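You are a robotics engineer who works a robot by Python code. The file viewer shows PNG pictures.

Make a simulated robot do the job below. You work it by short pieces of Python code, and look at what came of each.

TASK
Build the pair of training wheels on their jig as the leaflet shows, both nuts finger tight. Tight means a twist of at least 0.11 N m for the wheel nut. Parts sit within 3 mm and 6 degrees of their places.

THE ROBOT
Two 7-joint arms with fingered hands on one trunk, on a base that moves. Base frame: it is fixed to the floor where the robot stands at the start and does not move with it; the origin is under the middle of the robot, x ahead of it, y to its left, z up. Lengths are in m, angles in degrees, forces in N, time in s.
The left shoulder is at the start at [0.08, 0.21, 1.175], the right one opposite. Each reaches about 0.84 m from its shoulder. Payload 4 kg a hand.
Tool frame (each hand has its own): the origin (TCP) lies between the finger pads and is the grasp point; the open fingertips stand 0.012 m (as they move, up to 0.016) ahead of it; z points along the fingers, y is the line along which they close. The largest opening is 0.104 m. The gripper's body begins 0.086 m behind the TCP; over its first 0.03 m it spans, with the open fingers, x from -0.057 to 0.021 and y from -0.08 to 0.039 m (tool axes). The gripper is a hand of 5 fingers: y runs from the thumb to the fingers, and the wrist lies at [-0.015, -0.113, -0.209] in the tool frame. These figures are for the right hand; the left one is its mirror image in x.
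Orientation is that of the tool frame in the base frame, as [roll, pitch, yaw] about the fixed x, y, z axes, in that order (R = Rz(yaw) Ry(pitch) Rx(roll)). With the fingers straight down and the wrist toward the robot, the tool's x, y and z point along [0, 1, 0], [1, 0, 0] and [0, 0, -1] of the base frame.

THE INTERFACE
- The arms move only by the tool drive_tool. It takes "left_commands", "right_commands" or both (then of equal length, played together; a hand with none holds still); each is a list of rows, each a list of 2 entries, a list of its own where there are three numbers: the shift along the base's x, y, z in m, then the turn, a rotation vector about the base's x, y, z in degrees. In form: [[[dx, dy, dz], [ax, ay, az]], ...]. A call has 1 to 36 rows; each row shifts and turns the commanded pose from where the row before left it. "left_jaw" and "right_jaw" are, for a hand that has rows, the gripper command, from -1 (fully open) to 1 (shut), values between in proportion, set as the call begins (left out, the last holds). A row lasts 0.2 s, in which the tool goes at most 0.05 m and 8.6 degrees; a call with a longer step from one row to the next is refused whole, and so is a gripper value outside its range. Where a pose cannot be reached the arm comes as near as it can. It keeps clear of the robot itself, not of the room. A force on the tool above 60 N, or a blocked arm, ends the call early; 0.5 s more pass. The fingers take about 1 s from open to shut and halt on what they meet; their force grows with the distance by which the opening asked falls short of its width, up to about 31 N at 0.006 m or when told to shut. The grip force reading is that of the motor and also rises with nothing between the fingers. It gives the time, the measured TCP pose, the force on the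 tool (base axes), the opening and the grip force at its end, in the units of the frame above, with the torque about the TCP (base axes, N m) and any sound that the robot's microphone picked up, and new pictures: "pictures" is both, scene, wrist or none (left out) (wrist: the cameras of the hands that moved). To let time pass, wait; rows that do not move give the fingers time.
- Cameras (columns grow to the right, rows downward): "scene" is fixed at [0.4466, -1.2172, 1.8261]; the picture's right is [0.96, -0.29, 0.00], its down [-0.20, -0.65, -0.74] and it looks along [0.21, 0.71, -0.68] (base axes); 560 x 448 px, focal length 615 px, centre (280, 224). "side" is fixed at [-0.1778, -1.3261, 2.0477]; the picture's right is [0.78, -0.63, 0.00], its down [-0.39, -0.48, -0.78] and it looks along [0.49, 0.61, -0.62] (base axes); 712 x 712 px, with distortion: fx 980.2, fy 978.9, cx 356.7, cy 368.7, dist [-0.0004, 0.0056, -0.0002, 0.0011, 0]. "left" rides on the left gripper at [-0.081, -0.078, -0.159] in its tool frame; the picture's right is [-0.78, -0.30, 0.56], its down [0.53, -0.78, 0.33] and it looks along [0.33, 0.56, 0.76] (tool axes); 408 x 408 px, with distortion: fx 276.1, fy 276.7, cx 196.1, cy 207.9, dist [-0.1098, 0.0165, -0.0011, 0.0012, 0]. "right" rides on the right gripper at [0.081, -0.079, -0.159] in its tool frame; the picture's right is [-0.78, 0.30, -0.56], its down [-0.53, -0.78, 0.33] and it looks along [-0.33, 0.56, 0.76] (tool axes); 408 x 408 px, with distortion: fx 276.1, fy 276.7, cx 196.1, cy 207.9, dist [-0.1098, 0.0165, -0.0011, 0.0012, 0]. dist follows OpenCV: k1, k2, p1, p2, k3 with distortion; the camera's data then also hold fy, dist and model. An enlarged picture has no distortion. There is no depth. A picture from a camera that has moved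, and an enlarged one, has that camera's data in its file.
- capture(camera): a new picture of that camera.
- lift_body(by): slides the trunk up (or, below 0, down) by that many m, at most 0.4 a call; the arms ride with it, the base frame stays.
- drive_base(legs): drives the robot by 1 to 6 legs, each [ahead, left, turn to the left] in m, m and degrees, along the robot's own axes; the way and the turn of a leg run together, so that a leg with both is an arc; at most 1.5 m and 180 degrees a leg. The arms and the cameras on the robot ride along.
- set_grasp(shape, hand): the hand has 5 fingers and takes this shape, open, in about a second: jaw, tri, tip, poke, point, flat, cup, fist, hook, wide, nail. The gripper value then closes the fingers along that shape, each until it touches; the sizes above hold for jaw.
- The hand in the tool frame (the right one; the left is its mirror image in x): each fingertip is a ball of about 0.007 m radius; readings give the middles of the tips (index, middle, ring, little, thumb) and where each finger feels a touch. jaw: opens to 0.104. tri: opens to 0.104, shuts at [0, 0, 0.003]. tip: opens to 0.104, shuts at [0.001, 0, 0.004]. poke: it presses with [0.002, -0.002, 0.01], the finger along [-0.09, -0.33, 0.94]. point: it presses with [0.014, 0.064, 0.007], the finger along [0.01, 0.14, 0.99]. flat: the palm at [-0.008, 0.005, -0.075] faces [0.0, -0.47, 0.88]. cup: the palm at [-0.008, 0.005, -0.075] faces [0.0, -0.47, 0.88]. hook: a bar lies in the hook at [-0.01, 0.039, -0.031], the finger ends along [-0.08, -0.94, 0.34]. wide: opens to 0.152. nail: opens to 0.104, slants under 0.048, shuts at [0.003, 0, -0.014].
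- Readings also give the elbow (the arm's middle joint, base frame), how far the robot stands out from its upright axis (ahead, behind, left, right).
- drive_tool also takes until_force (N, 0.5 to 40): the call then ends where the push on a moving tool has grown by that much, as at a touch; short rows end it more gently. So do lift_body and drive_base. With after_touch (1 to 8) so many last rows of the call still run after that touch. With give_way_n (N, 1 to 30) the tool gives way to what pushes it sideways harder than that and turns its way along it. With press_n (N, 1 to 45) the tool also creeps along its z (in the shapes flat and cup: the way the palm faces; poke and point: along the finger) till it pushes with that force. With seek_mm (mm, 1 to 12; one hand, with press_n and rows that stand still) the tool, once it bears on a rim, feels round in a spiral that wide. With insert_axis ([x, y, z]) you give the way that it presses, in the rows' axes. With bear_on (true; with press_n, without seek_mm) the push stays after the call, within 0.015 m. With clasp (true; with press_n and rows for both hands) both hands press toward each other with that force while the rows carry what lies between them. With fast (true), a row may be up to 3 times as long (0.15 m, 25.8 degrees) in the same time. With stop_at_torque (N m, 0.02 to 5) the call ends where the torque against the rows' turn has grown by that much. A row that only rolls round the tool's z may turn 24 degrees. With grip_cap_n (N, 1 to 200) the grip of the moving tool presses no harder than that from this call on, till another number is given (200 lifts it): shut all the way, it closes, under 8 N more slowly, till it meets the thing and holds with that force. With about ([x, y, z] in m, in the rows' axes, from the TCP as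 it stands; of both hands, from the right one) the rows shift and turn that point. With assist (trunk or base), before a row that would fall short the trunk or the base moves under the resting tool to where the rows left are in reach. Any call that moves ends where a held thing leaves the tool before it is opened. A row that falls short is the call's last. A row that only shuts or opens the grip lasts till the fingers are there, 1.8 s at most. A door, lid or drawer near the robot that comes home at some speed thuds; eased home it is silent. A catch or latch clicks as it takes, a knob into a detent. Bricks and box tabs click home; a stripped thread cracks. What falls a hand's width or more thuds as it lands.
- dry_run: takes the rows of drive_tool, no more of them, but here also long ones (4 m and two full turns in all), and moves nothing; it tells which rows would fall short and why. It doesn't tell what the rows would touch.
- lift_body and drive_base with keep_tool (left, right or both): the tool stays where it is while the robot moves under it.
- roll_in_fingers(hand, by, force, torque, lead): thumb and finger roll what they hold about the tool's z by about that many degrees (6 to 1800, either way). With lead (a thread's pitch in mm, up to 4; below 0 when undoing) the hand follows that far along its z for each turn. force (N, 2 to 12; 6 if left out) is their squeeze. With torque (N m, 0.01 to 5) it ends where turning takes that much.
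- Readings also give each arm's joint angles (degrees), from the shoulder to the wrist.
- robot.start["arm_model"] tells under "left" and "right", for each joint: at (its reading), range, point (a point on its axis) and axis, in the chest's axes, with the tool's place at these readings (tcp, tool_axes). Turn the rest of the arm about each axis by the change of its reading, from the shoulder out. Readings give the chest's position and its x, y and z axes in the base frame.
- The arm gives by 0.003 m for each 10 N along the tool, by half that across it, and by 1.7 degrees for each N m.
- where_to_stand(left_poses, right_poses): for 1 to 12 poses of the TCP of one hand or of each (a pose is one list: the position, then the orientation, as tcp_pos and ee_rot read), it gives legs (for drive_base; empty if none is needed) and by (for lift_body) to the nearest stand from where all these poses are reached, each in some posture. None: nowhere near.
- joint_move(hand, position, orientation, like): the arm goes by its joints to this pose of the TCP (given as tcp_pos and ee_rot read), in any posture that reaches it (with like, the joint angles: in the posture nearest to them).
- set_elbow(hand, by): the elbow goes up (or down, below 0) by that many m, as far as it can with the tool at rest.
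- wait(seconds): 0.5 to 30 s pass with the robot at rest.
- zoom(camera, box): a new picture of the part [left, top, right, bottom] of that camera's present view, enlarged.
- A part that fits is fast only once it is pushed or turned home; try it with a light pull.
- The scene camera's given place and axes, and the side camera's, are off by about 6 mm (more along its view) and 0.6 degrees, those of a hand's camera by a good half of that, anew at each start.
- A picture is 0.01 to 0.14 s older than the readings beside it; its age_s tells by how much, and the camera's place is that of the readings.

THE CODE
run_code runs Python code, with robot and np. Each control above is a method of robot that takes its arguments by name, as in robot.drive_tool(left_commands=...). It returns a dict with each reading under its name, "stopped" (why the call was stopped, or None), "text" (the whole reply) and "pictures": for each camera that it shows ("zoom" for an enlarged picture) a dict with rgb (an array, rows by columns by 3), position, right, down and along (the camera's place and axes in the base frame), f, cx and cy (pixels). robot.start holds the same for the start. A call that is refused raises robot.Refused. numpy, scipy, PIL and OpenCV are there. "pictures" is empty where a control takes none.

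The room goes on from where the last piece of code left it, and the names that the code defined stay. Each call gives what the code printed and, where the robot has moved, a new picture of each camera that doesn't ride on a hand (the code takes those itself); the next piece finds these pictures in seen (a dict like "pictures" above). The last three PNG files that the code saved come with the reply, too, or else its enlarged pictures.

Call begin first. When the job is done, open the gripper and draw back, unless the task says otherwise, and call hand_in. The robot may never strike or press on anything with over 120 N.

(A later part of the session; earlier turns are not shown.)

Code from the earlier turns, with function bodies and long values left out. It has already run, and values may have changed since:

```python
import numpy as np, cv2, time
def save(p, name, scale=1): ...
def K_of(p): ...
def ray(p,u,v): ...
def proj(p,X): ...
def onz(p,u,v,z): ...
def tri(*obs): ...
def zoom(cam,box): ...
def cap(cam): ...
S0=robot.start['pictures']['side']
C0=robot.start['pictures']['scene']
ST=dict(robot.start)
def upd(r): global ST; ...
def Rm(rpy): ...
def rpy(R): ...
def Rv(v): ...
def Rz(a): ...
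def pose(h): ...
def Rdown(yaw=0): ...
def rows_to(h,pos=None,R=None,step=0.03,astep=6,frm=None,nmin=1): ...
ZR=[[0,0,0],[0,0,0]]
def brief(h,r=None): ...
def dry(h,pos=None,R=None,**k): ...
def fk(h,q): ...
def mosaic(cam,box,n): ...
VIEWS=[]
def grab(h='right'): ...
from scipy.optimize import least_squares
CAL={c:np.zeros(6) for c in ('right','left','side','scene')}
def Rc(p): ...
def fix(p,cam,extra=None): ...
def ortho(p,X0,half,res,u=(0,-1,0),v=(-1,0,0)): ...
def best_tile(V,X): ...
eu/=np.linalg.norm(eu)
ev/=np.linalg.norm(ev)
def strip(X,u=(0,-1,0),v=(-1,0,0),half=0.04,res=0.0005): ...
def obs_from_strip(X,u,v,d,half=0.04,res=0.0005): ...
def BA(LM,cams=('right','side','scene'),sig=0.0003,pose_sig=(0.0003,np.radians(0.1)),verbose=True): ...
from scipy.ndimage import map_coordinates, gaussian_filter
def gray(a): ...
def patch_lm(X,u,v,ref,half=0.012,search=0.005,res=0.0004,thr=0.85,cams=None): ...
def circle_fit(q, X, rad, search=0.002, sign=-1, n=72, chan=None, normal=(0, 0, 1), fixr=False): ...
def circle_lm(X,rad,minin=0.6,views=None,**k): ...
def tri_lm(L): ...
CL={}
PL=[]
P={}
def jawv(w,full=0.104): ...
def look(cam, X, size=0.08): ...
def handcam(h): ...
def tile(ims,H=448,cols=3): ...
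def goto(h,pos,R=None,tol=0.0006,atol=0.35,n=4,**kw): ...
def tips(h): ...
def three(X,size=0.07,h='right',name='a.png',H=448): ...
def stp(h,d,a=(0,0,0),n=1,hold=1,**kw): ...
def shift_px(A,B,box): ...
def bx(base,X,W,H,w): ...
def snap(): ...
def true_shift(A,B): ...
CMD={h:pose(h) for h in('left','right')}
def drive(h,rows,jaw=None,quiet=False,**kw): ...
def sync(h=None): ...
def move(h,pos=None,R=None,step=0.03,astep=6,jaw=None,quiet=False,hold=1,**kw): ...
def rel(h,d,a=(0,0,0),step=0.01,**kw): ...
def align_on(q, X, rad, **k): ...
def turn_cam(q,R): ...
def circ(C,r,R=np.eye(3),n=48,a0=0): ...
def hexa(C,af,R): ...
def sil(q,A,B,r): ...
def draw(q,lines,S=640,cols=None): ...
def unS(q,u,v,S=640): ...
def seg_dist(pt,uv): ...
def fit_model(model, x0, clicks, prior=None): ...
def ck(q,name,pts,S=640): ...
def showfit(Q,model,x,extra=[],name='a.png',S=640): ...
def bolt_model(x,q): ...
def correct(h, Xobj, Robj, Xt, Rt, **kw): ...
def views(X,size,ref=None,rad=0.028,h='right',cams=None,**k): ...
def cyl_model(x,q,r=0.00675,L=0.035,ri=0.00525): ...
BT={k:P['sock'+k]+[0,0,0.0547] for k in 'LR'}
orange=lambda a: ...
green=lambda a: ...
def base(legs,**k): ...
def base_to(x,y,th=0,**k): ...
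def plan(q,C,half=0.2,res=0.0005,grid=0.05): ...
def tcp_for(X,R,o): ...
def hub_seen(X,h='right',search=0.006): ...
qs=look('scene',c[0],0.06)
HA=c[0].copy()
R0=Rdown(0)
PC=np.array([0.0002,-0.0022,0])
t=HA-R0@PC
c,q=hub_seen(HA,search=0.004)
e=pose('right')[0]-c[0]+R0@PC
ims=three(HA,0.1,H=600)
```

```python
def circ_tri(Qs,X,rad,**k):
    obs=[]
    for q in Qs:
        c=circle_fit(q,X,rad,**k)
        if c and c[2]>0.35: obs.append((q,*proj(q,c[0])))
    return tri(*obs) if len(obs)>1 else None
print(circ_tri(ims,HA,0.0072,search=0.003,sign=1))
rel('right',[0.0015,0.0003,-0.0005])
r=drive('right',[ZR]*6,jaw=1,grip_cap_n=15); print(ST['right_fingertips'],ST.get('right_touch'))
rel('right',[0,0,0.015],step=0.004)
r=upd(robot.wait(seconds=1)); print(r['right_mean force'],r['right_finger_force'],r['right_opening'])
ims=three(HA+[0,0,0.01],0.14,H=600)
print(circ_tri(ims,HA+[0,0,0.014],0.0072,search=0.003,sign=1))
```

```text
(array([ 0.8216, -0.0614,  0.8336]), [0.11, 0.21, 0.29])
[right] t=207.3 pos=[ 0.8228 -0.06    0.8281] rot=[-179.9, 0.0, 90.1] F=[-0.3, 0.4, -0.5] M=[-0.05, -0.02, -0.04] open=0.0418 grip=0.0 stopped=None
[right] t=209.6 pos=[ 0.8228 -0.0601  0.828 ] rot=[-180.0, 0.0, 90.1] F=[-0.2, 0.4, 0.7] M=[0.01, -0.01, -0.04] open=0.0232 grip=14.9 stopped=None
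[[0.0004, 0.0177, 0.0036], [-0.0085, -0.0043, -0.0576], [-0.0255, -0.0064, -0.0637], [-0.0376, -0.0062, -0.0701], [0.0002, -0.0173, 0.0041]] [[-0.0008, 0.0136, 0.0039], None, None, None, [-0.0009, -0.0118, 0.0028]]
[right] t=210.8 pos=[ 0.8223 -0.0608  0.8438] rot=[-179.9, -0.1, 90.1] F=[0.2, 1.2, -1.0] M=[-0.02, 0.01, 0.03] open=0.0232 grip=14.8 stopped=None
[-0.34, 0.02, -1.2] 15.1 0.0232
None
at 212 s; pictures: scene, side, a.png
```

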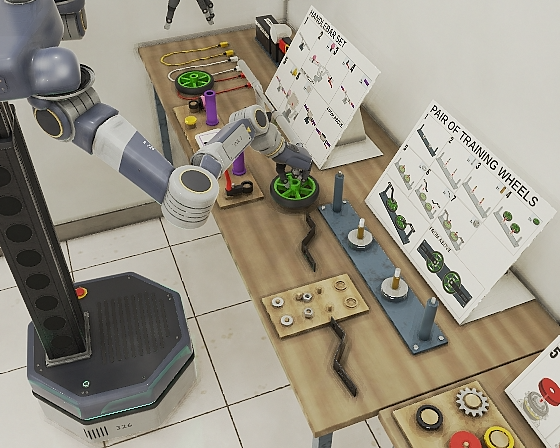

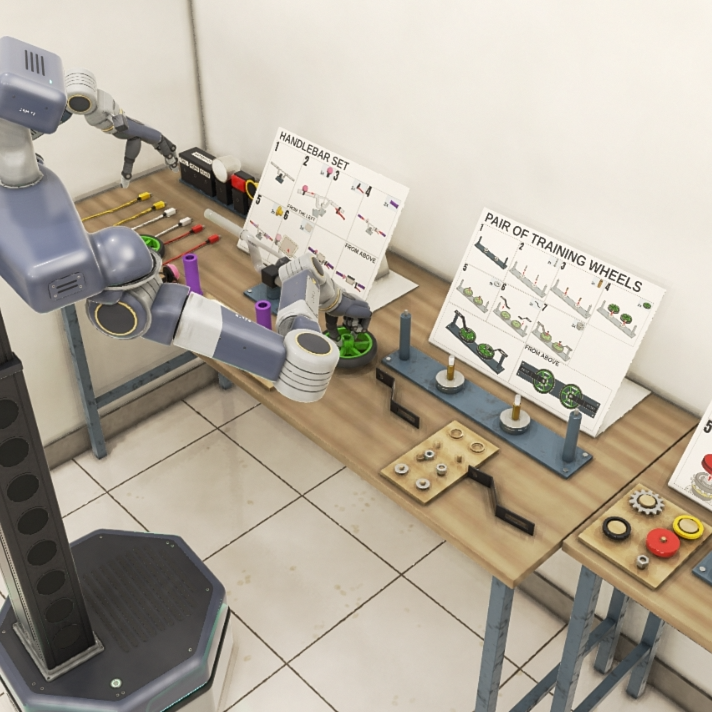

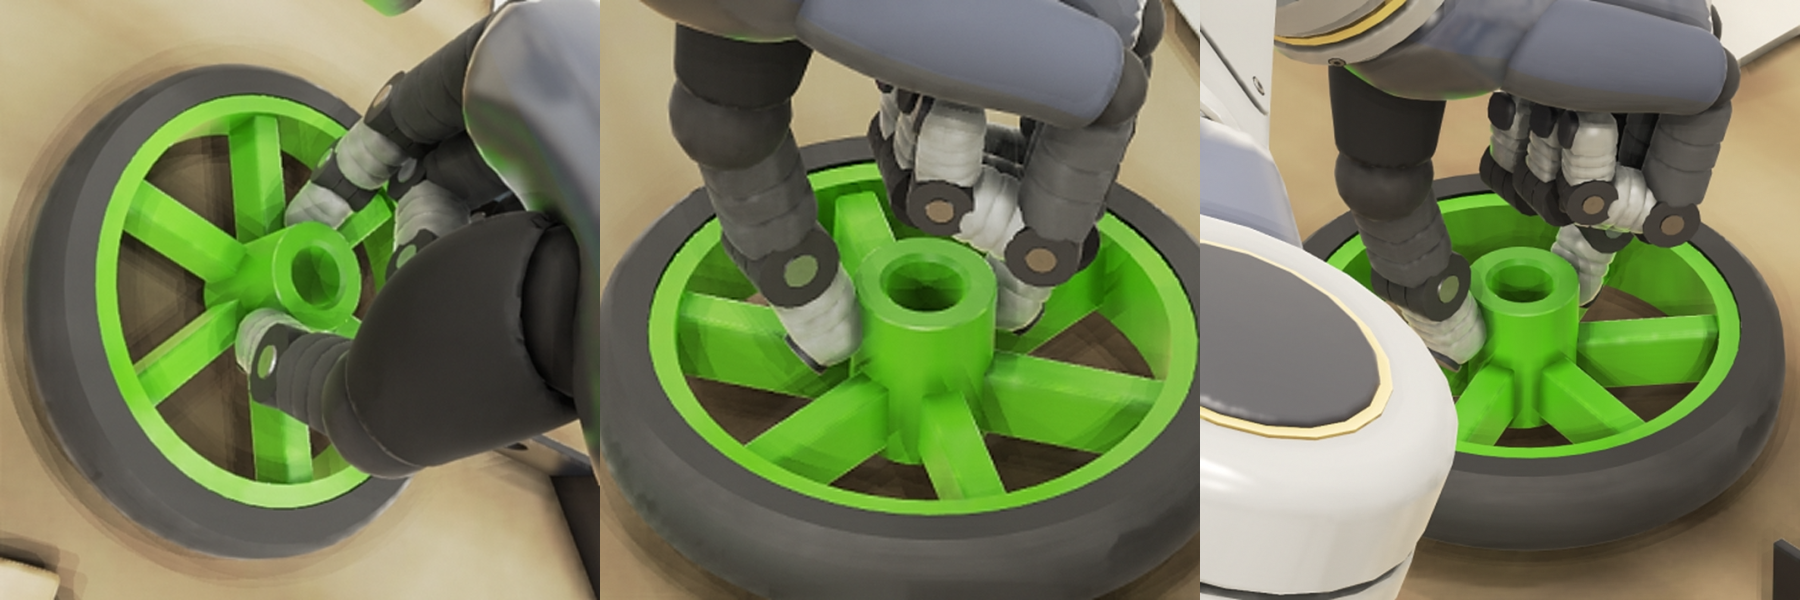

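```python
move('right',[0.815,-0.075,0.882],step=0.01)
move('right',[0.77,-0.15,0.885],step=0.015)
move('right',[0.74,-0.19,0.98],step=0.02)
base_to(0.28,-0.12); brief('right')
def edge_fit(Qs,feats,x0,searches=(0.004,0.002,0.001,0.0006),mingrad=3,verbose=True,prior=None):
    # feats(x,q) -> list of (points, outward 3D directions, channel, sign)
    x=np.array(x0,float); cache={}
    for s in searches:
        M=[]
        for qi,q in enumerate(Qs):
            H,W=q['rgb'].shape[:2]; sc=q['f']/((x[:3]-q['position'])@q['along'])
            for fi,(Pn,Dn,ch,sg) in enumerate(feats(x,q)):
                key=(qi,id(ch))
                if key not in cache: cache[key]=gaussian_filter(ch(q['rgb'].astype(np.float32)),0.9)
                uv=proj(q,Pn); t=np.gradient(uv,axis=0); nrm=np.stack([t[:,1],-t[:,0]],1); nrm/=np.linalg.norm(nrm,axis=1)[:,None]+1e-12
                nrm*=np.sign(((proj(q,Pn+Dn*1e-4)-uv)*nrm).sum(1))[:,None]
                k=np.arange(-max(s*sc,2.5),max(s*sc,2.5)+0.01,0.25); S=uv[:,None,:]+k[None,:,None]*nrm[:,None,:]
                ok=((S[...,0]>1)&(S[...,0]<W-1)&(S[...,1]>1)&(S[...,1]<H-1)).all(1)
                v=map_coordinates(cache[key],[S[...,1]-0.5,S[...,0]-0.5],order=1,mode='nearest'); g=np.gradient(gaussian_filter(v,(0,2),mode='nearest'),0.25,axis=1)
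                g=np.abs(g) if sg==0 else g*sg; j=g.argmax(1); ok&=(j>1)&(j<len(k)-2)&(g.max(1)>mingrad)
                if ok.any(): M.append((qi,fi,np.where(ok)[0],(uv+k[j][:,None]*nrm)[ok],nrm[ok],sc))
        def f(y):
            F=[feats(y,q) for q in Qs]
            r=np.concatenate([((np.atleast_2d(proj(Qs[qi],F[qi][fi][0][ix]))-tg)*nr).sum(1)/sc*1000 for qi,fi,ix,tg,nr,sc in M])
            return r if prior is None else np.r_[r,prior(y)]
        so=least_squares(f,x,x_scale=[1e-3]*3+[1]*(len(x)-3),loss='cauchy',f_scale=max(0.12,s*100)); x=so.x
    if verbose: print('edge fit: inliers',int((np.abs(so.fun)<0.25).sum()),'of',len(so.fun),'per view',[sum(len(m[2]) for m in M if m[0]==i) for i in range(len(Qs))])
    return x
def cfeat(C,r,R,ch,sg,n=60):
    Pn=circ(C,r,R,n)[:-1]; return (Pn,(Pn-C)/r,ch,sg)
Gch=lambda a:a[...,1]
def wheel_feats(x,q):
    R=Rv([x[3],x[4],0]); T=np.array(x[:3]); a=R[:,2]
    return [cfeat(T,0.0073,R,Gch,1,50),cfeat(T-a*x[5]/1000,0.0513,R,green,-1,120)]
def wheel_model(x,q):
    R=Rv([x[3],x[4],0]); T=np.array(x[:3]); a=R[:,2]; d=x[5]/1000
    return {'b':[circ(T,0.0073,R)],'h':[circ(T,0.013,R)],'r':[circ(T-a*d,0.0513,R,96)]}
offW=np.array([0.0003,0.0003,-0.0055])  # hub top in the tool frame
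R1=Rdown(4.7)
T=BT['R']+[0,0,0.034+0.006]
move('right',np.r_[(T-R1@offW)[:2],0.98],R1,step=0.02)
move('right',T-R1@offW,R1,step=0.01,hold=2)
Q=views(T-[0,0,0.015],0.14,P['sockR']); 
x=edge_fit(Q,wheel_feats,np.r_[T,0,0,11],prior=lambda y:[(y[5]-11)*0.3]); print((x[:3]-T)*1000,x[3:])
showfit(Q,wheel_model,x)
```

```text
[right] t=213.3 pos=[ 0.8139 -0.0762  0.8824] rot=[-180.0, -0.1, 90.1] F=[0.2, 0.2, -0.5] M=[-0.01, 0.0, 0.0] open=0.0232 grip=15.1 stopped=None
[right] t=215.1 pos=[ 0.7697 -0.1504  0.8864] rot=[-180.0, -0.1, 90.1] F=[-0.4, 0.4, -0.4] M=[0.03, -0.01, 0.02] open=0.0215 grip=15.2 stopped=None
[right] t=216.9 pos=[ 0.7393 -0.1896  0.9805] rot=[-179.9, 0.0, 90.1] F=[-0.3, 0.5, -0.4] M=[-0.02, -0.01, 0.03] open=0.0214 grip=14.9 stopped=None
base [0.2818, -0.1206, -0.1] [0.521, 0.27, 0.576, 0.572] None
[right] t=219.0 pos=[ 0.7568 -0.4096  0.9807] rot=[-179.8, 0.0, 90.3] F=[-0.2, 0.6, -0.8] M=[0.03, 0.03, 0.01] open=0.0214 grip=15.3 stopped=None
[right] t=221.4 pos=[ 0.9284 -0.4348  0.978 ] rot=[-179.8, 0.2, 94.5] F=[-0.1, 0.2, -1.2] M=[0.0, -0.01, 0.02] open=0.0222 grip=15.4 stopped=None
[right] t=223.2 pos=[ 0.9307 -0.4362  0.9173] rot=[-179.8, 0.2, 94.5] F=[-0.3, 1.1, -1.7] M=[0.04, 0.01, -0.02] open=0.0222 grip=15.3 stopped=None
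align right [0.84 0.59 0.  ] 0.35
edge fit: inliers 286 of 422 per view [136, 138, 147]
[ 2.4643 -2.3404 -1.6926] [ 7.6782  1.9785 11.6111]
at 223 s; pictures: scene, side, a.png
```

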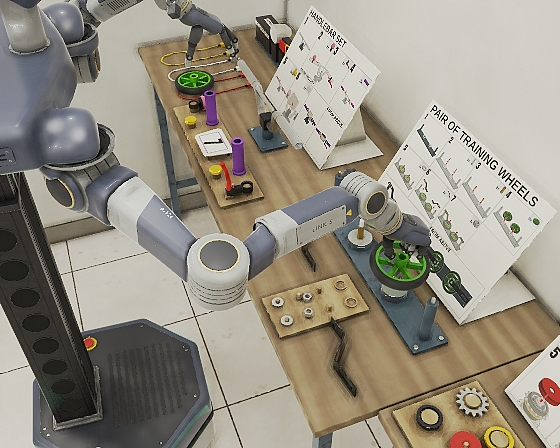

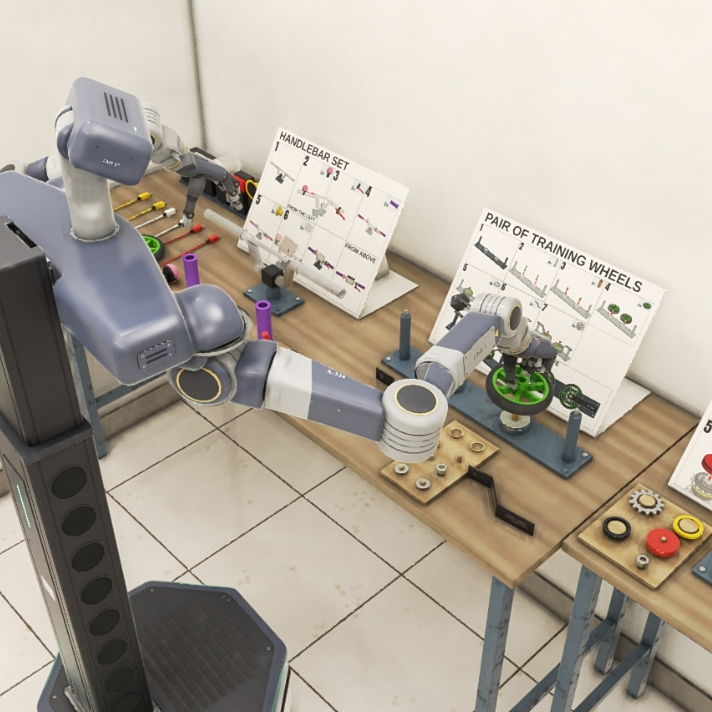

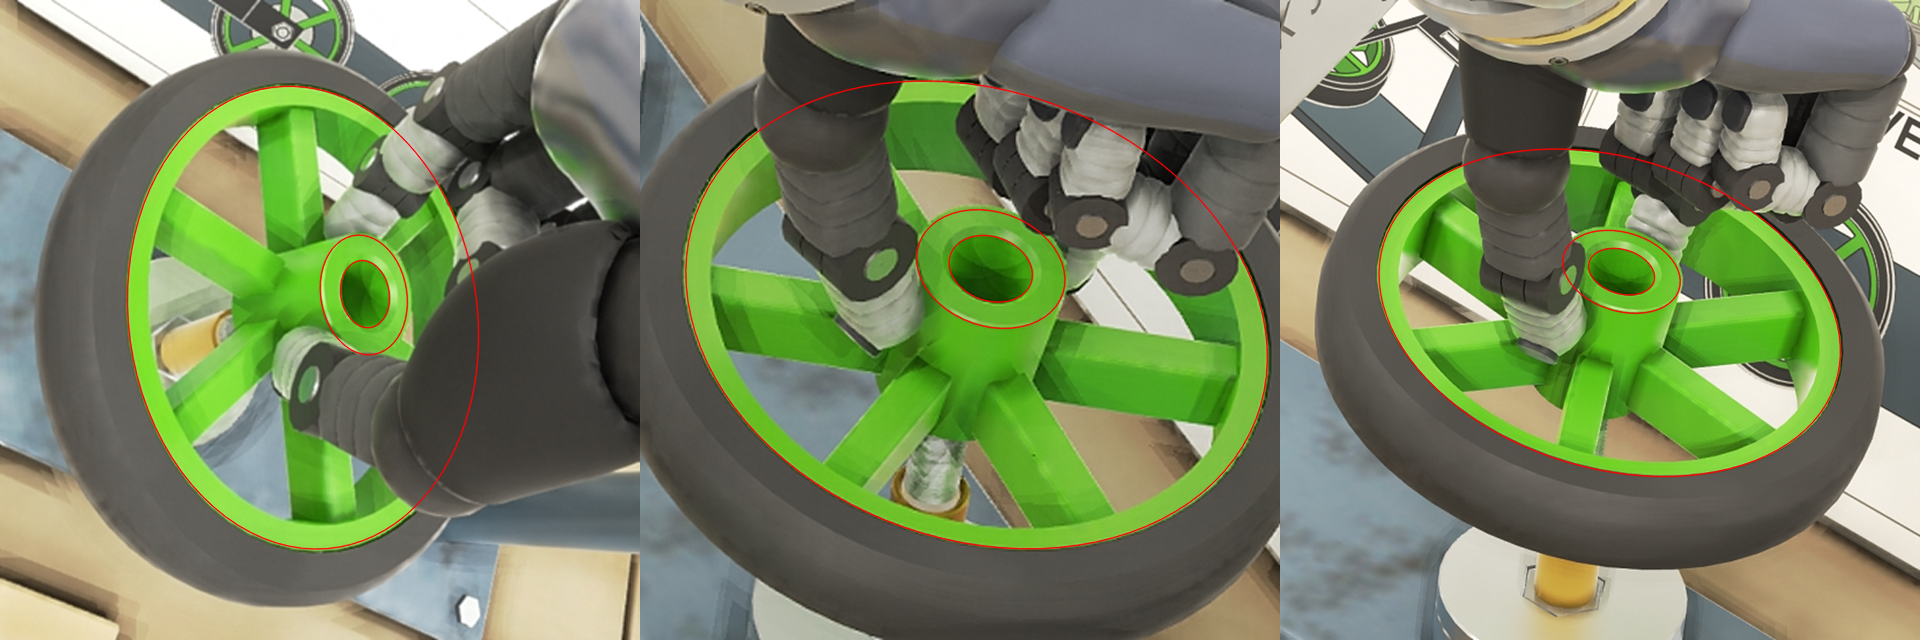

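```python
def wheel_servo(h,x,T,ref,n=3,tol=0.0007,cams=None):
    for i in range(n):
        correct(h,x[:3],Rv([x[3],x[4],0]),T,np.eye(3),step=0.004,astep=3,hold=2,quiet=True)
        Q=views(T-[0,0,0.015],0.14,ref,h=h,cams=cams)
        x=edge_fit(Q,wheel_feats,np.r_[T,0,0,11.5],prior=lambda y:[(y[5]-11.5)*0.5]); 
        B=x[:3]-Rv([x[3],x[4],0])[:,2]*0.033
        print('top',(x[:3]-T)*1000,'bottom',(B-T)[:2]*1000,x[3:])
        if np.linalg.norm((B-T)[:2])<tol and np.hypot(x[3],x[4])<1.2: break
    return x,Q
T=BT['R']+[0,0,0.034+0.004]
x,Q=wheel_servo('right',x,T,P['sockR']); brief('right')
showfit(Q,wheel_model,x)
```

```text
align right [-0.16 -0.03  0.  ] 0.31
edge fit: inliers 319 of 430 per view [137, 141, 151]
top [-0.5084 -0.2693  1.    ] bottom [-0.5023  0.2806] [ 0.9548 -0.0106 11.4014]
[right] t=224.3 pos=[ 0.9281 -0.4349  0.9162] rot=[178.5, 7.9, 94.5] F=[0.3, -0.9, -1.6] M=[0.0, -0.02, -0.02] open=0.0222 grip=15.1 stopped=None
at 224 s; pictures: scene, side, a.png
```

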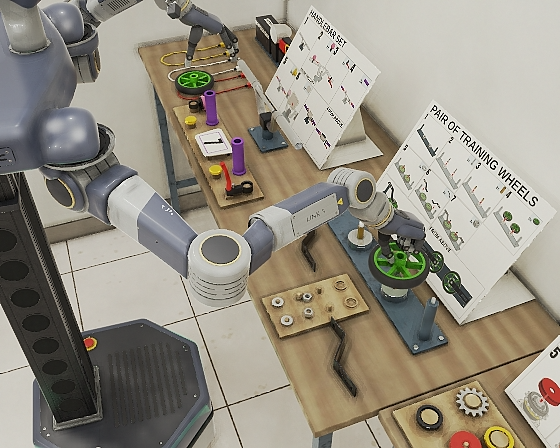

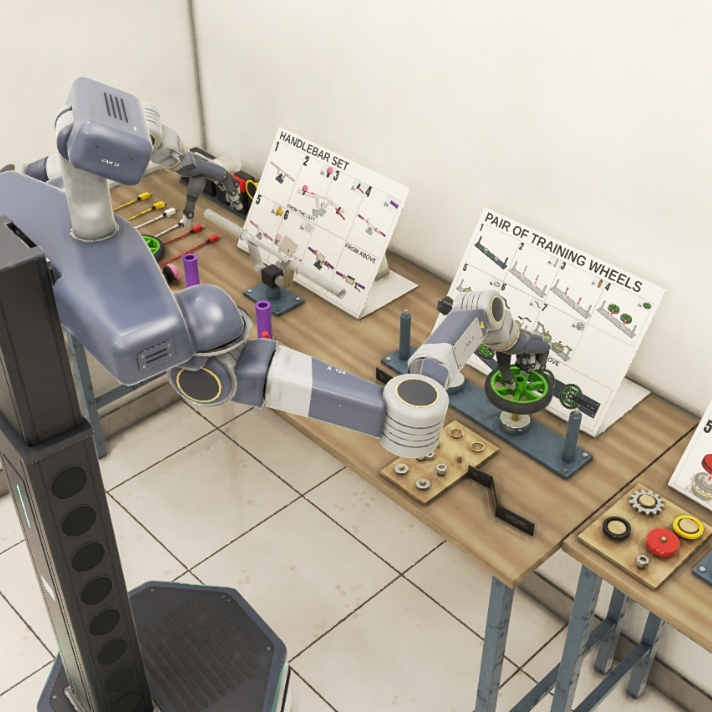

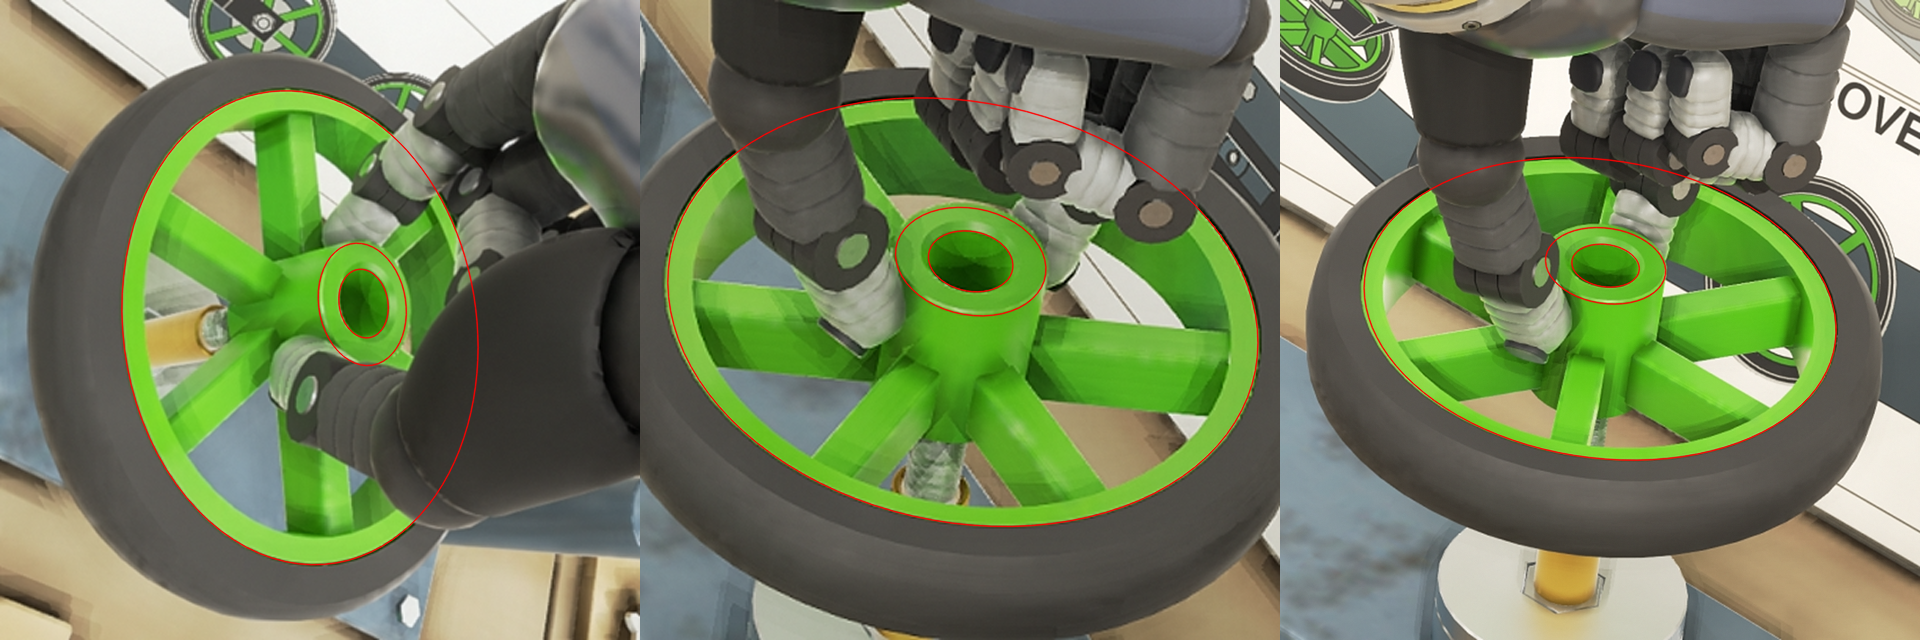

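```python
z0=CMD['right'][0][2]
r=drive('right',[[[0.0001,0,-0.002],[0,0,0]]]*4+[[[0,0,-0.002],[0,0,0]]]*7+[[[0,0,-0.001],[0,0,0]]]*12,until_force=3); print(z0-r['right_tcp_pos'][2])
if not r['stopped']:
    r=drive('right',[[[0,0,-0.002],[0,0,0]]]*11+[[[0,0,-0.001],[0,0,0]]]*8,until_force=3); print(z0-r['right_tcp_pos'][2])
T=x[:3]-[0,0,z0-r['right_tcp_pos'][2]]
Q=views(T-[0,0,0.012],0.14)
x=edge_fit(Q[1:],wheel_feats,np.r_[T,0,0,11.5],prior=lambda y:[(y[5]-11.5)*0.5]); print((x[:3]-P['sockR'])*1000,x[3:])
showfit(Q,wheel_model,x)
```

```text
[right] t=229.4 pos=[ 0.928  -0.4345  0.8822] rot=[178.4, 7.7, 94.4] F=[1.0, -0.2, -1.2] M=[-0.02, 0.02, 0.01] open=0.0214 grip=15.1 stopped=None
0.03402465026310142
[right] t=233.5 pos=[ 0.9286 -0.4329  0.8551] rot=[178.6, 7.8, 94.6] F=[0.2, 0.0, 0.3] M=[0.02, -0.01, -0.01] open=0.0217 grip=15.0 stopped=stopped in row 18 (right hand): the force on the tool changed by as much as was asked; the commanded pose now lies on the row's line, as far along as the tool got
0.06112465026310143
edge fit: inliers 185 of 257 per view [124, 132]
[-1.5873  0.1621 34.2159] [ 0.8217 -0.4447 11.2809]
at 234 s; pictures: scene, side, a.png
```

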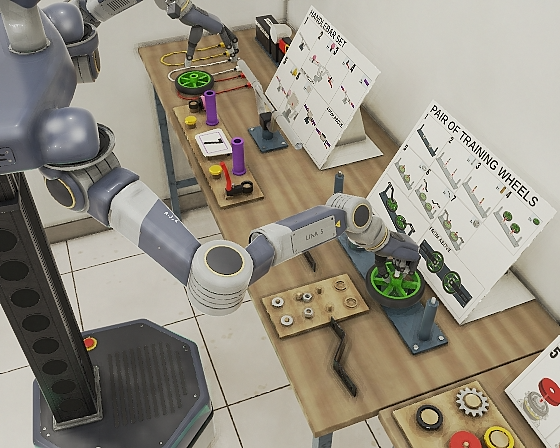

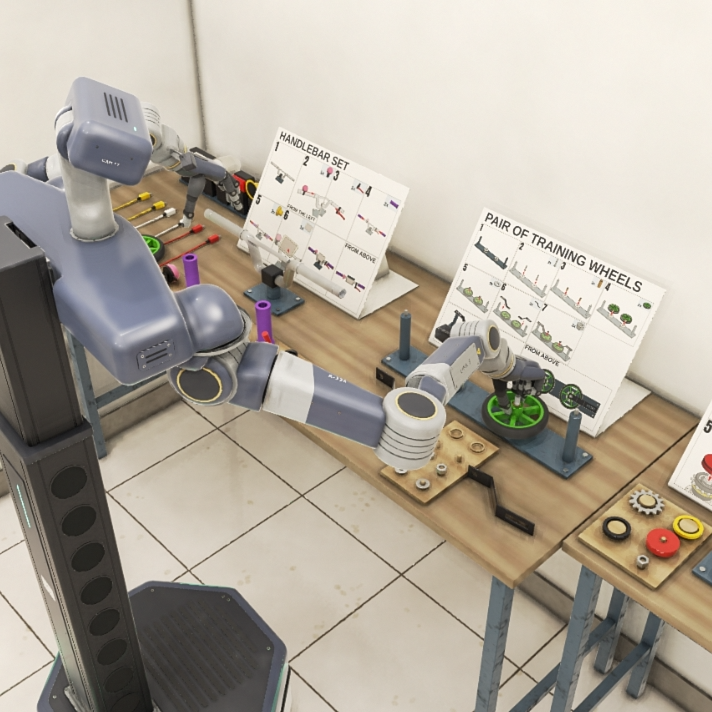

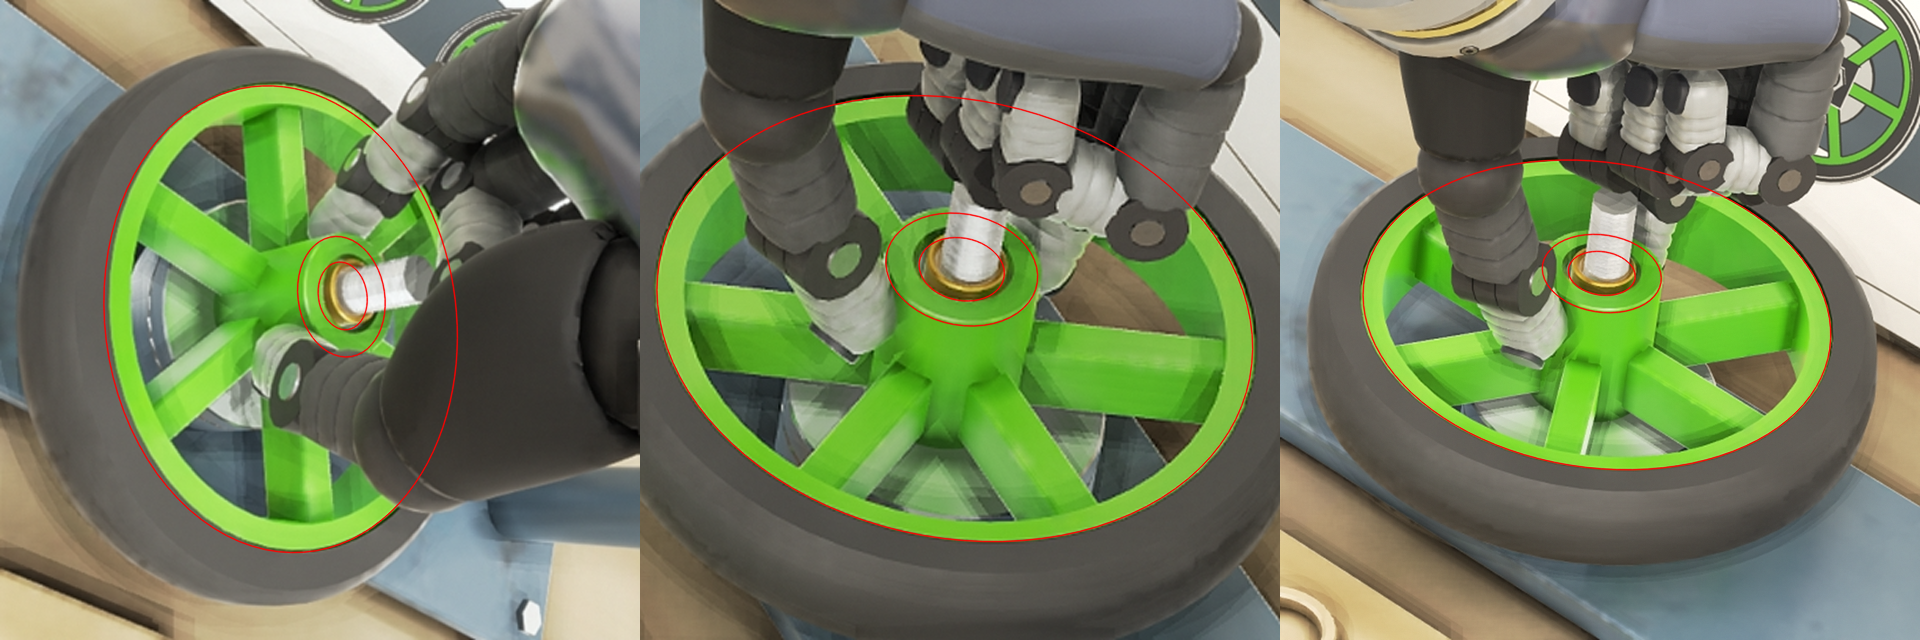

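```python
drive('right',[ZR]*4,jaw=jawv(0.042))
rel('right',[0,0,0.03],step=0.008); rel('right',[0,0,0.06],step=0.02)
move('right',[0.64,-0.50,1.08],Rdown(0))
upd(robot.set_grasp(shape='tip',hand='left')); sync()
drive('left',[ZR]*4,jaw=jawv(0.042),quiet=True)
base_to(0.26,-0.42)
print(pose('left')[0],pose('right')[0])
nv=len(VIEWS)
poses=[([0.76,-0.22,0.99],Rdown(-15)),([0.78,-0.25,0.99],Rdown(-45)),([0.80,-0.22,1.0],Rdown(-70)),([0.85,-0.27,0.98],Rdown(-30)),([0.84,-0.33,0.98],Rdown(0)),([0.80,-0.36,1.0],Rdown(15)),
([0.78,-0.30,1.0],Rv([0,-20,0])@Rdown(-15)),([0.78,-0.27,0.99],Rv([-20,0,0])@Rdown(-20)),([0.82,-0.30,1.02],Rv([15,10,0])@Rdown(-30)),([0.73,-0.28,0.93],Rdown(-25))]
for p_,R_ in poses:
    rr=robot.dry_run(left_commands=rows_to('left',p_,R_,0.045,8))
    if not rr['text'].startswith('every row'): print('skip',p_,rr['text']); continue
    move('left',p_,R_,quiet=True); print('  ',ST['left_joint angles']); grab('left')
save(np.zeros((8,8,3),np.uint8),'a.png')
```

```text
[right] t=235.4 pos=[ 0.9285 -0.433   0.855 ] rot=[178.6, 7.8, 94.5] F=[-0.7, -0.7, -0.6] M=[0.0, 0.0, 0.01] open=0.0425 grip=0.1 stopped=None
[right] t=236.5 pos=[ 0.9279 -0.4338  0.8861] rot=[178.5, 7.9, 94.6] F=[0.1, 0.0, 0.4] M=[-0.02, 0.01, -0.02] open=0.0425 grip=0.0 stopped=None
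[right] t=237.7 pos=[ 0.9273 -0.4339  0.9458] rot=[178.6, 7.8, 94.7] F=[0.7, -0.3, 0.2] M=[-0.04, -0.01, 0.02] open=0.0425 grip=0.0 stopped=None
[right] t=240.4 pos=[ 0.6378 -0.5022  1.0799] rot=[-180.0, 0.1, 90.0] F=[0.0, -0.8, -0.2] M=[-0.01, 0.01, 0.01] open=0.0425 grip=0.1 stopped=None
base [0.2571, -0.418, -0.2] [0.451, 0.27, 0.576, 0.558] None
[ 0.6603 -0.1205  1.0809] [ 0.6136 -0.8031  1.0796]
   [59.0, 78.2, -75.9, 109.7, 63.1, -75.9, 32.9]
   [53.2, 77.2, -72.2, 95.5, 82.5, -71.4, -6.3]
   [47.8, 78.8, -66.6, 75.6, 99.3, -83.0, -44.4]
   [42.4, 80.7, -76.1, 84.3, 72.7, -65.8, 10.4]
   [28.7, 84.4, -81.5, 89.2, 52.0, -79.4, 60.6]
   [20.4, 86.6, -80.0, 92.8, 49.6, -96.3, 81.8]
   [49.6, 83.3, -89.8, 118.6, 33.2, -65.9, 62.1]
   [61.3, 81.7, -85.0, 102.7, 81.4, -49.6, 27.9]
   [29.3, 102.8, -88.7, 77.8, 88.3, -76.7, 17.7]
   [55.2, 89.4, -97.1, 114.2, 61.6, -54.5, 44.0]
at 263 s; pictures: scene, side, a.png
```

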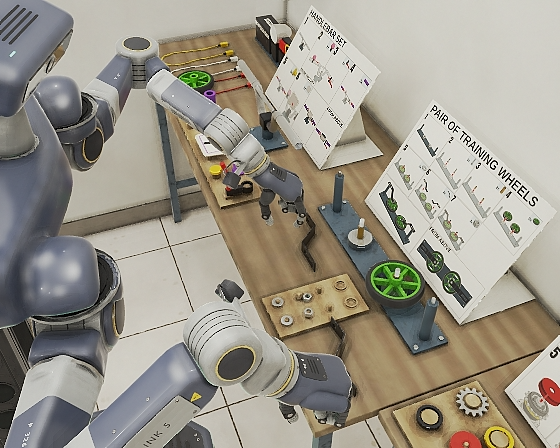

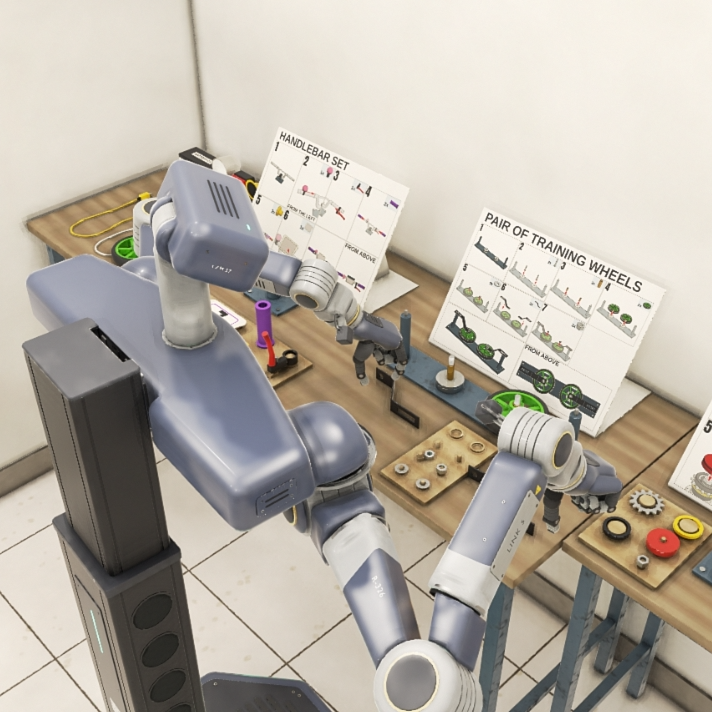

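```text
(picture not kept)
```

```python
oldCAL={k:v.copy() for k,v in CAL.items()}
PLX=[L['X'].copy() for L in PL]
def rebuild(search):
    PL2=[]
    for X in PLX:
        L=patch_lm(X,eu,-ev,11,search=search)
        if L: PL2.append(L)
    C2={}
    for k,rad in(('sockL',0.028),('wL',0.012),('wR',0.012)):
        L=circle_lm(P[k],rad,search=min(search,0.005),minin=0.5); C2[k]=L
    C2['sockR']=CL['sockR']
    return C2,PL2
for s in (0.009,0.004):
    C2,PL2=rebuild(s)
    r,J,I=BA(list(C2.values())+PL2,cams=('right','left','side','scene'),sig=0.0002,pose_sig=(0.0005,np.radians(0.12)))
    PLX=[L['X'].copy() for L in PL2]
for i,V in enumerate(VIEWS[nv:],nv): print(i,(I==i).sum(),np.median(r[I==i]).round(2) if (I==i).any() else None, (V['extra'][:3]*1000,np.degrees(V['extra'][3:])))
for k,L in C2.items(): print(k,L['X'],(L['X']-P[k])*1000,len(L['obs']))
```

```text
right [ 0.5971 -4.2465 -0.375 ] [ 0.0797  0.1312 -0.0289] sd [0.5265 0.4722 0.8089] [0.0763 0.0706 0.0834]
left [-1.5897 -2.7853 -0.5593] [ 0.0912 -0.0515  0.1233] sd [0.529  0.5123 0.8256] [0.0774 0.074  0.0848]
side [ 3.689  -1.8087  7.1958] [-0.1297 -0.0253 -0.0688] sd [2.6124 2.4087 3.5453] [0.0743 0.0816 0.0777]
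scene [-0.2125 -1.129  18.4412] [-0.2114 -0.3764 -0.2258] sd [1.892  1.5972 2.5732] [0.0681 0.0822 0.0795]
n 788 resid mm med 0.03864156349700412 90% 0.08695332371483831
right [ 0.6164 -4.1914 -0.643 ] [ 0.0772  0.127  -0.0376] sd [0.5175 0.4638 0.7961] [0.0751 0.0697 0.0816]
left [-1.5601 -2.7354 -0.8081] [ 0.0919 -0.0516  0.1186] sd [0.5222 0.4998 0.8106] [0.076  0.0731 0.0832]
side [ 3.5556 -1.6459  5.6259] [-0.1271 -0.0271 -0.075 ] sd [2.5648 2.376  3.4873] [0.0732 0.0802 0.0759]
scene [-0.3763 -1.0826 17.3468] [-0.2113 -0.3766 -0.2306] sd [1.8518 1.5784 2.5317] [0.0671 0.0806 0.0778]
n 877 resid mm med 0.03259391894286481 90% 0.07267241580496797
13 46 0.03 (array([-0.0564,  0.1598,  0.424 ]), array([ 0.0375, -0.0029, -0.0014]))
14 21 0.05 (array([ 0.0269,  0.186 , -0.7182]), array([0.0364, 0.1215, 0.0149]))
15 4 0.05 (array([0.1614, 0.2257, 0.2436]), array([ 0.0353, -0.0852,  0.0778]))
16 29 0.03 (array([ 0.1045, -0.2487,  0.1698]), array([-0.0512, -0.046 ,  0.0041]))
17 34 0.02 (array([ 0.2552,  0.1485, -0.524 ]), array([ 0.0627, -0.0015,  0.0358]))
18 46 0.04 (array([-0.2183,  0.3222, -0.2062]), array([-0.0231,  0.0132,  0.0007]))
19 37 0.04 (array([-0.0076, -0.0498, -0.0136]), array([-0.0114,  0.0038, -0.0582]))
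20 35 0.04 (array([ 0.2187, -0.2367,  0.3801]), array([-0.054 , -0.055 ,  0.0511]))
21 29 0.03 (array([-0.5508, -0.4509,  0.1474]), array([-0.0911,  0.0602, -0.0391]))
22 29 0.03 (array([0.0529, 0.0505, 0.2142]), array([ 0.0646, -0.0191, -0.0538]))
sockL [ 0.9168 -0.2734  0.8273] [-0.121  -0.1435 -0.2713] 21
wL [ 0.6813 -0.399   0.8197] [-0.3326 -0.4083 -0.4222] 14
wR [ 0.6856 -0.4507  0.8198] [-0.3311 -0.4379 -0.5447] 11
sockR [ 0.9301 -0.4368  0.8273] [-0.0751 -0.4096 -0.2408] 6
at 263 s; pictures: none, as the robot has not moved
```

```python
for k in list(P):
    if k in C2: P[k]=C2[k]['X'].copy()
    else: P[k]=P[k]+[-0.0003,-0.0004,-0.0004]
BT={k:P['sock'+k]+[0,0,0.0547] for k in 'LR'}
S1=fix(S0,'side'); C1=fix(C0,'scene')
move('left',[0.70,-0.14,1.06],Rdown(0))
base_to(0.24,0.08)
print(pose('left')[0],ST['left_elbow'])
for y in (0.44,0.50,0.55):
    move('left',[0.66,y,1.04-(y-0.44)*0.6],Rdown(15)); print(ST['left_elbow'],'left extent',ST['stands out'][2]+ST['robot x, y, heading'][1],ST['left_joint angles'])
    if ST['stands out'][2]+ST['robot x, y, heading'][1]>0.76: break
q=look('left',[0.68,0.557,0.835],0.26); save(plan(q,[0.68,0.557,0.835],0.11,0.0003,0.02),'a.png'); save(q,'b.png',1.8)
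```

```text
[left] t=264.8 pos=[ 0.7009 -0.1401  1.0605] rot=[179.9, 0.3, 90.0] F=[0.3, 0.9, 0.3] M=[0.01, 0.0, -0.02] open=0.0417 grip=0.1 stopped=None
base [0.241, 0.0808, -0.0] [0.493, 0.27, 0.574, 0.557] None
[0.6807 0.3609 1.0602] [0.3532, 0.5832, 1.2254]
[left] t=269.5 pos=[0.6607 0.4406 1.0394] rot=[180.0, 0.0, 105.2] F=[0.7, 0.6, 0.6] M=[-0.01, -0.02, -0.04] open=0.0417 grip=0.0 stopped=None
[0.2963, 0.5863, 1.2108] left extent 0.6558999999999999 [90.9, 98.3, -75.5, 118.0, 78.1, -72.1, 46.6]
[left] t=270.6 pos=[0.6584 0.4982 1.0043] rot=[180.0, 0.0, 105.1] F=[0.7, -0.7, -0.3] M=[-0.01, 0.01, 0.01] open=0.0417 grip=0.0 stopped=None
[0.2662, 0.5874, 1.1752] left extent 0.6448999999999999 [97.1, 91.9, -81.0, 112.4, 75.5, -65.8, 33.8]
[left] t=271.5 pos=[0.6589 0.5513 0.9716] rot=[180.0, 0.1, 105.1] F=[0.2, -0.2, 0.3] M=[0.01, -0.01, 0.02] open=0.0417 grip=0.1 stopped=None
[0.2482, 0.5802, 1.1522] left extent 0.6359 [99.9, 87.4, -85.0, 104.9, 75.2, -60.7, 22.9]
at 272 s; pictures: scene, side, a.png, b.png
```

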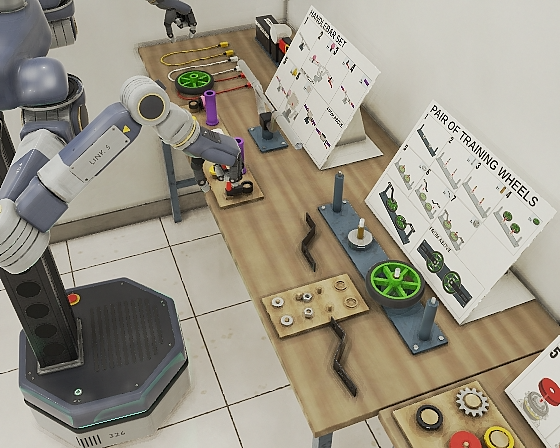

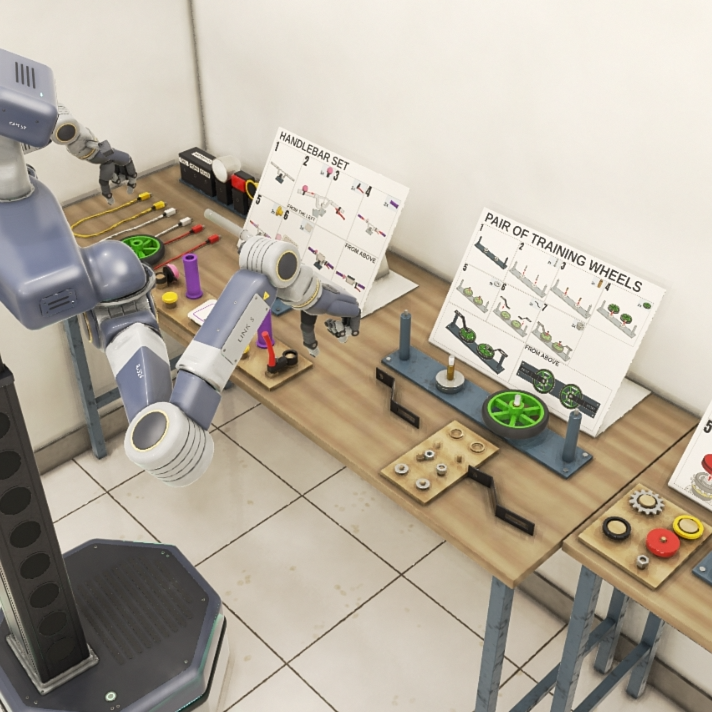

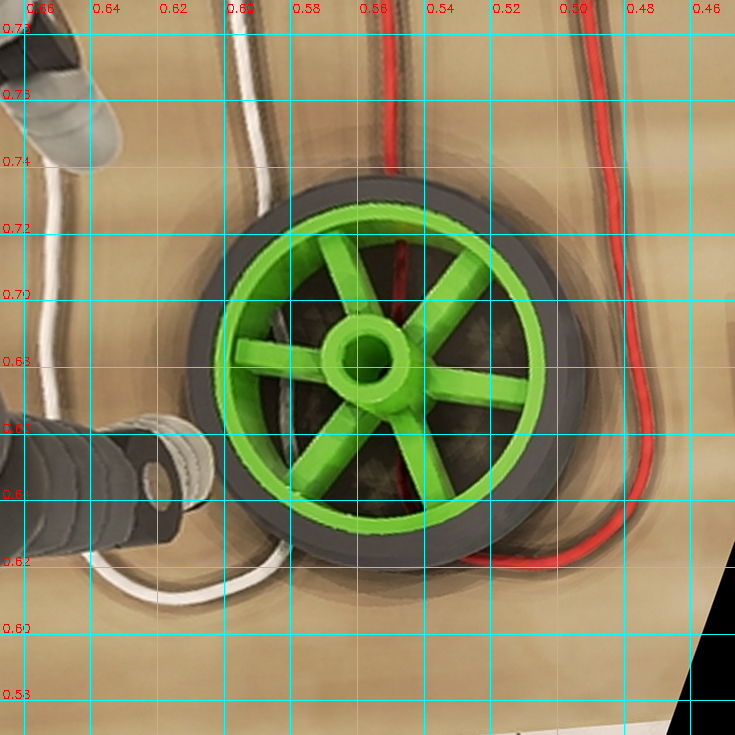

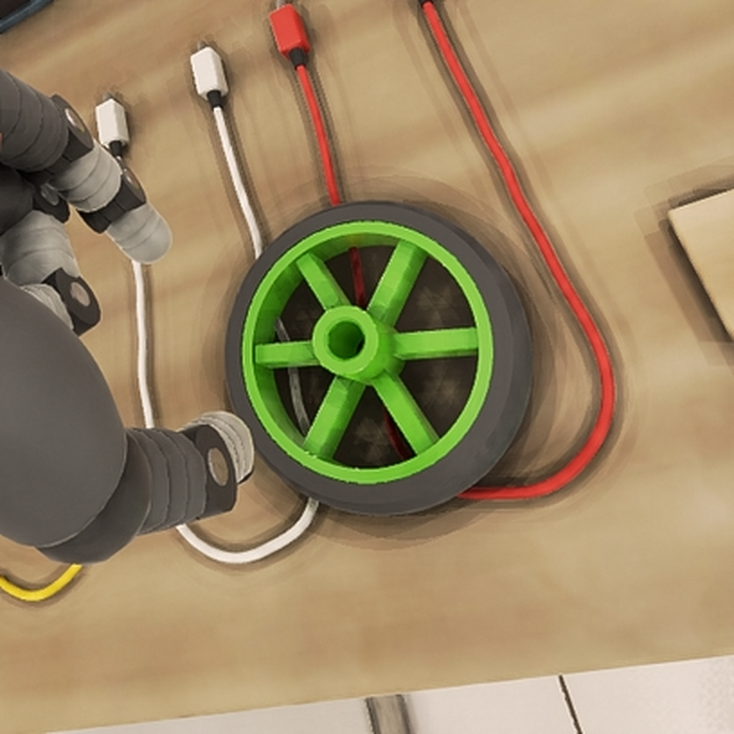

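```python
base_to(0.24,0.16,keep_tool='left')
RB=Rdown(-8)
move('left',[0.684,0.557,0.92],RB,step=0.015); print('left extent',ST['stands out'][2]+ST['robot x, y, heading'][1],ST['left_joint angles'])
Q=views([0.682,0.556,0.825],0.15,h='left',cams=('left','scene'))
c=circle_fit(Q[0],[0.682,0.557,0.837],0.0072,search=0.005,sign=1); print(c)
x=edge_fit(Q,wheel_feats,np.r_[c[0],0,0,11.5],prior=lambda y:[(y[5]-11.5)*2]); print(x)
showfit(Q,wheel_model,x)
```

```text
base [0.2407, 0.1614, 0.3] [0.474, 0.27, 0.567, 0.559] None
[left] t=275.0 pos=[0.6831 0.5561 0.9212] rot=[179.7, 0.2, 81.8] F=[-0.9, 0.3, 0.0] M=[0.02, 0.0, -0.01] open=0.0417 grip=0.0 stopped=None
left extent 0.7253 [93.5, 79.7, -92.3, 104.0, 77.8, -53.0, 3.0]
(array([0.6819, 0.5568, 0.837 ]), np.float64(0.007331378213403675), np.float64(1.0))
edge fit: inliers 210 of 330 per view [159, 170]
[ 0.6831  0.5574  0.8344 -0.1556 -0.0998 11.4673]
at 275 s; pictures: scene, side, a.png
```

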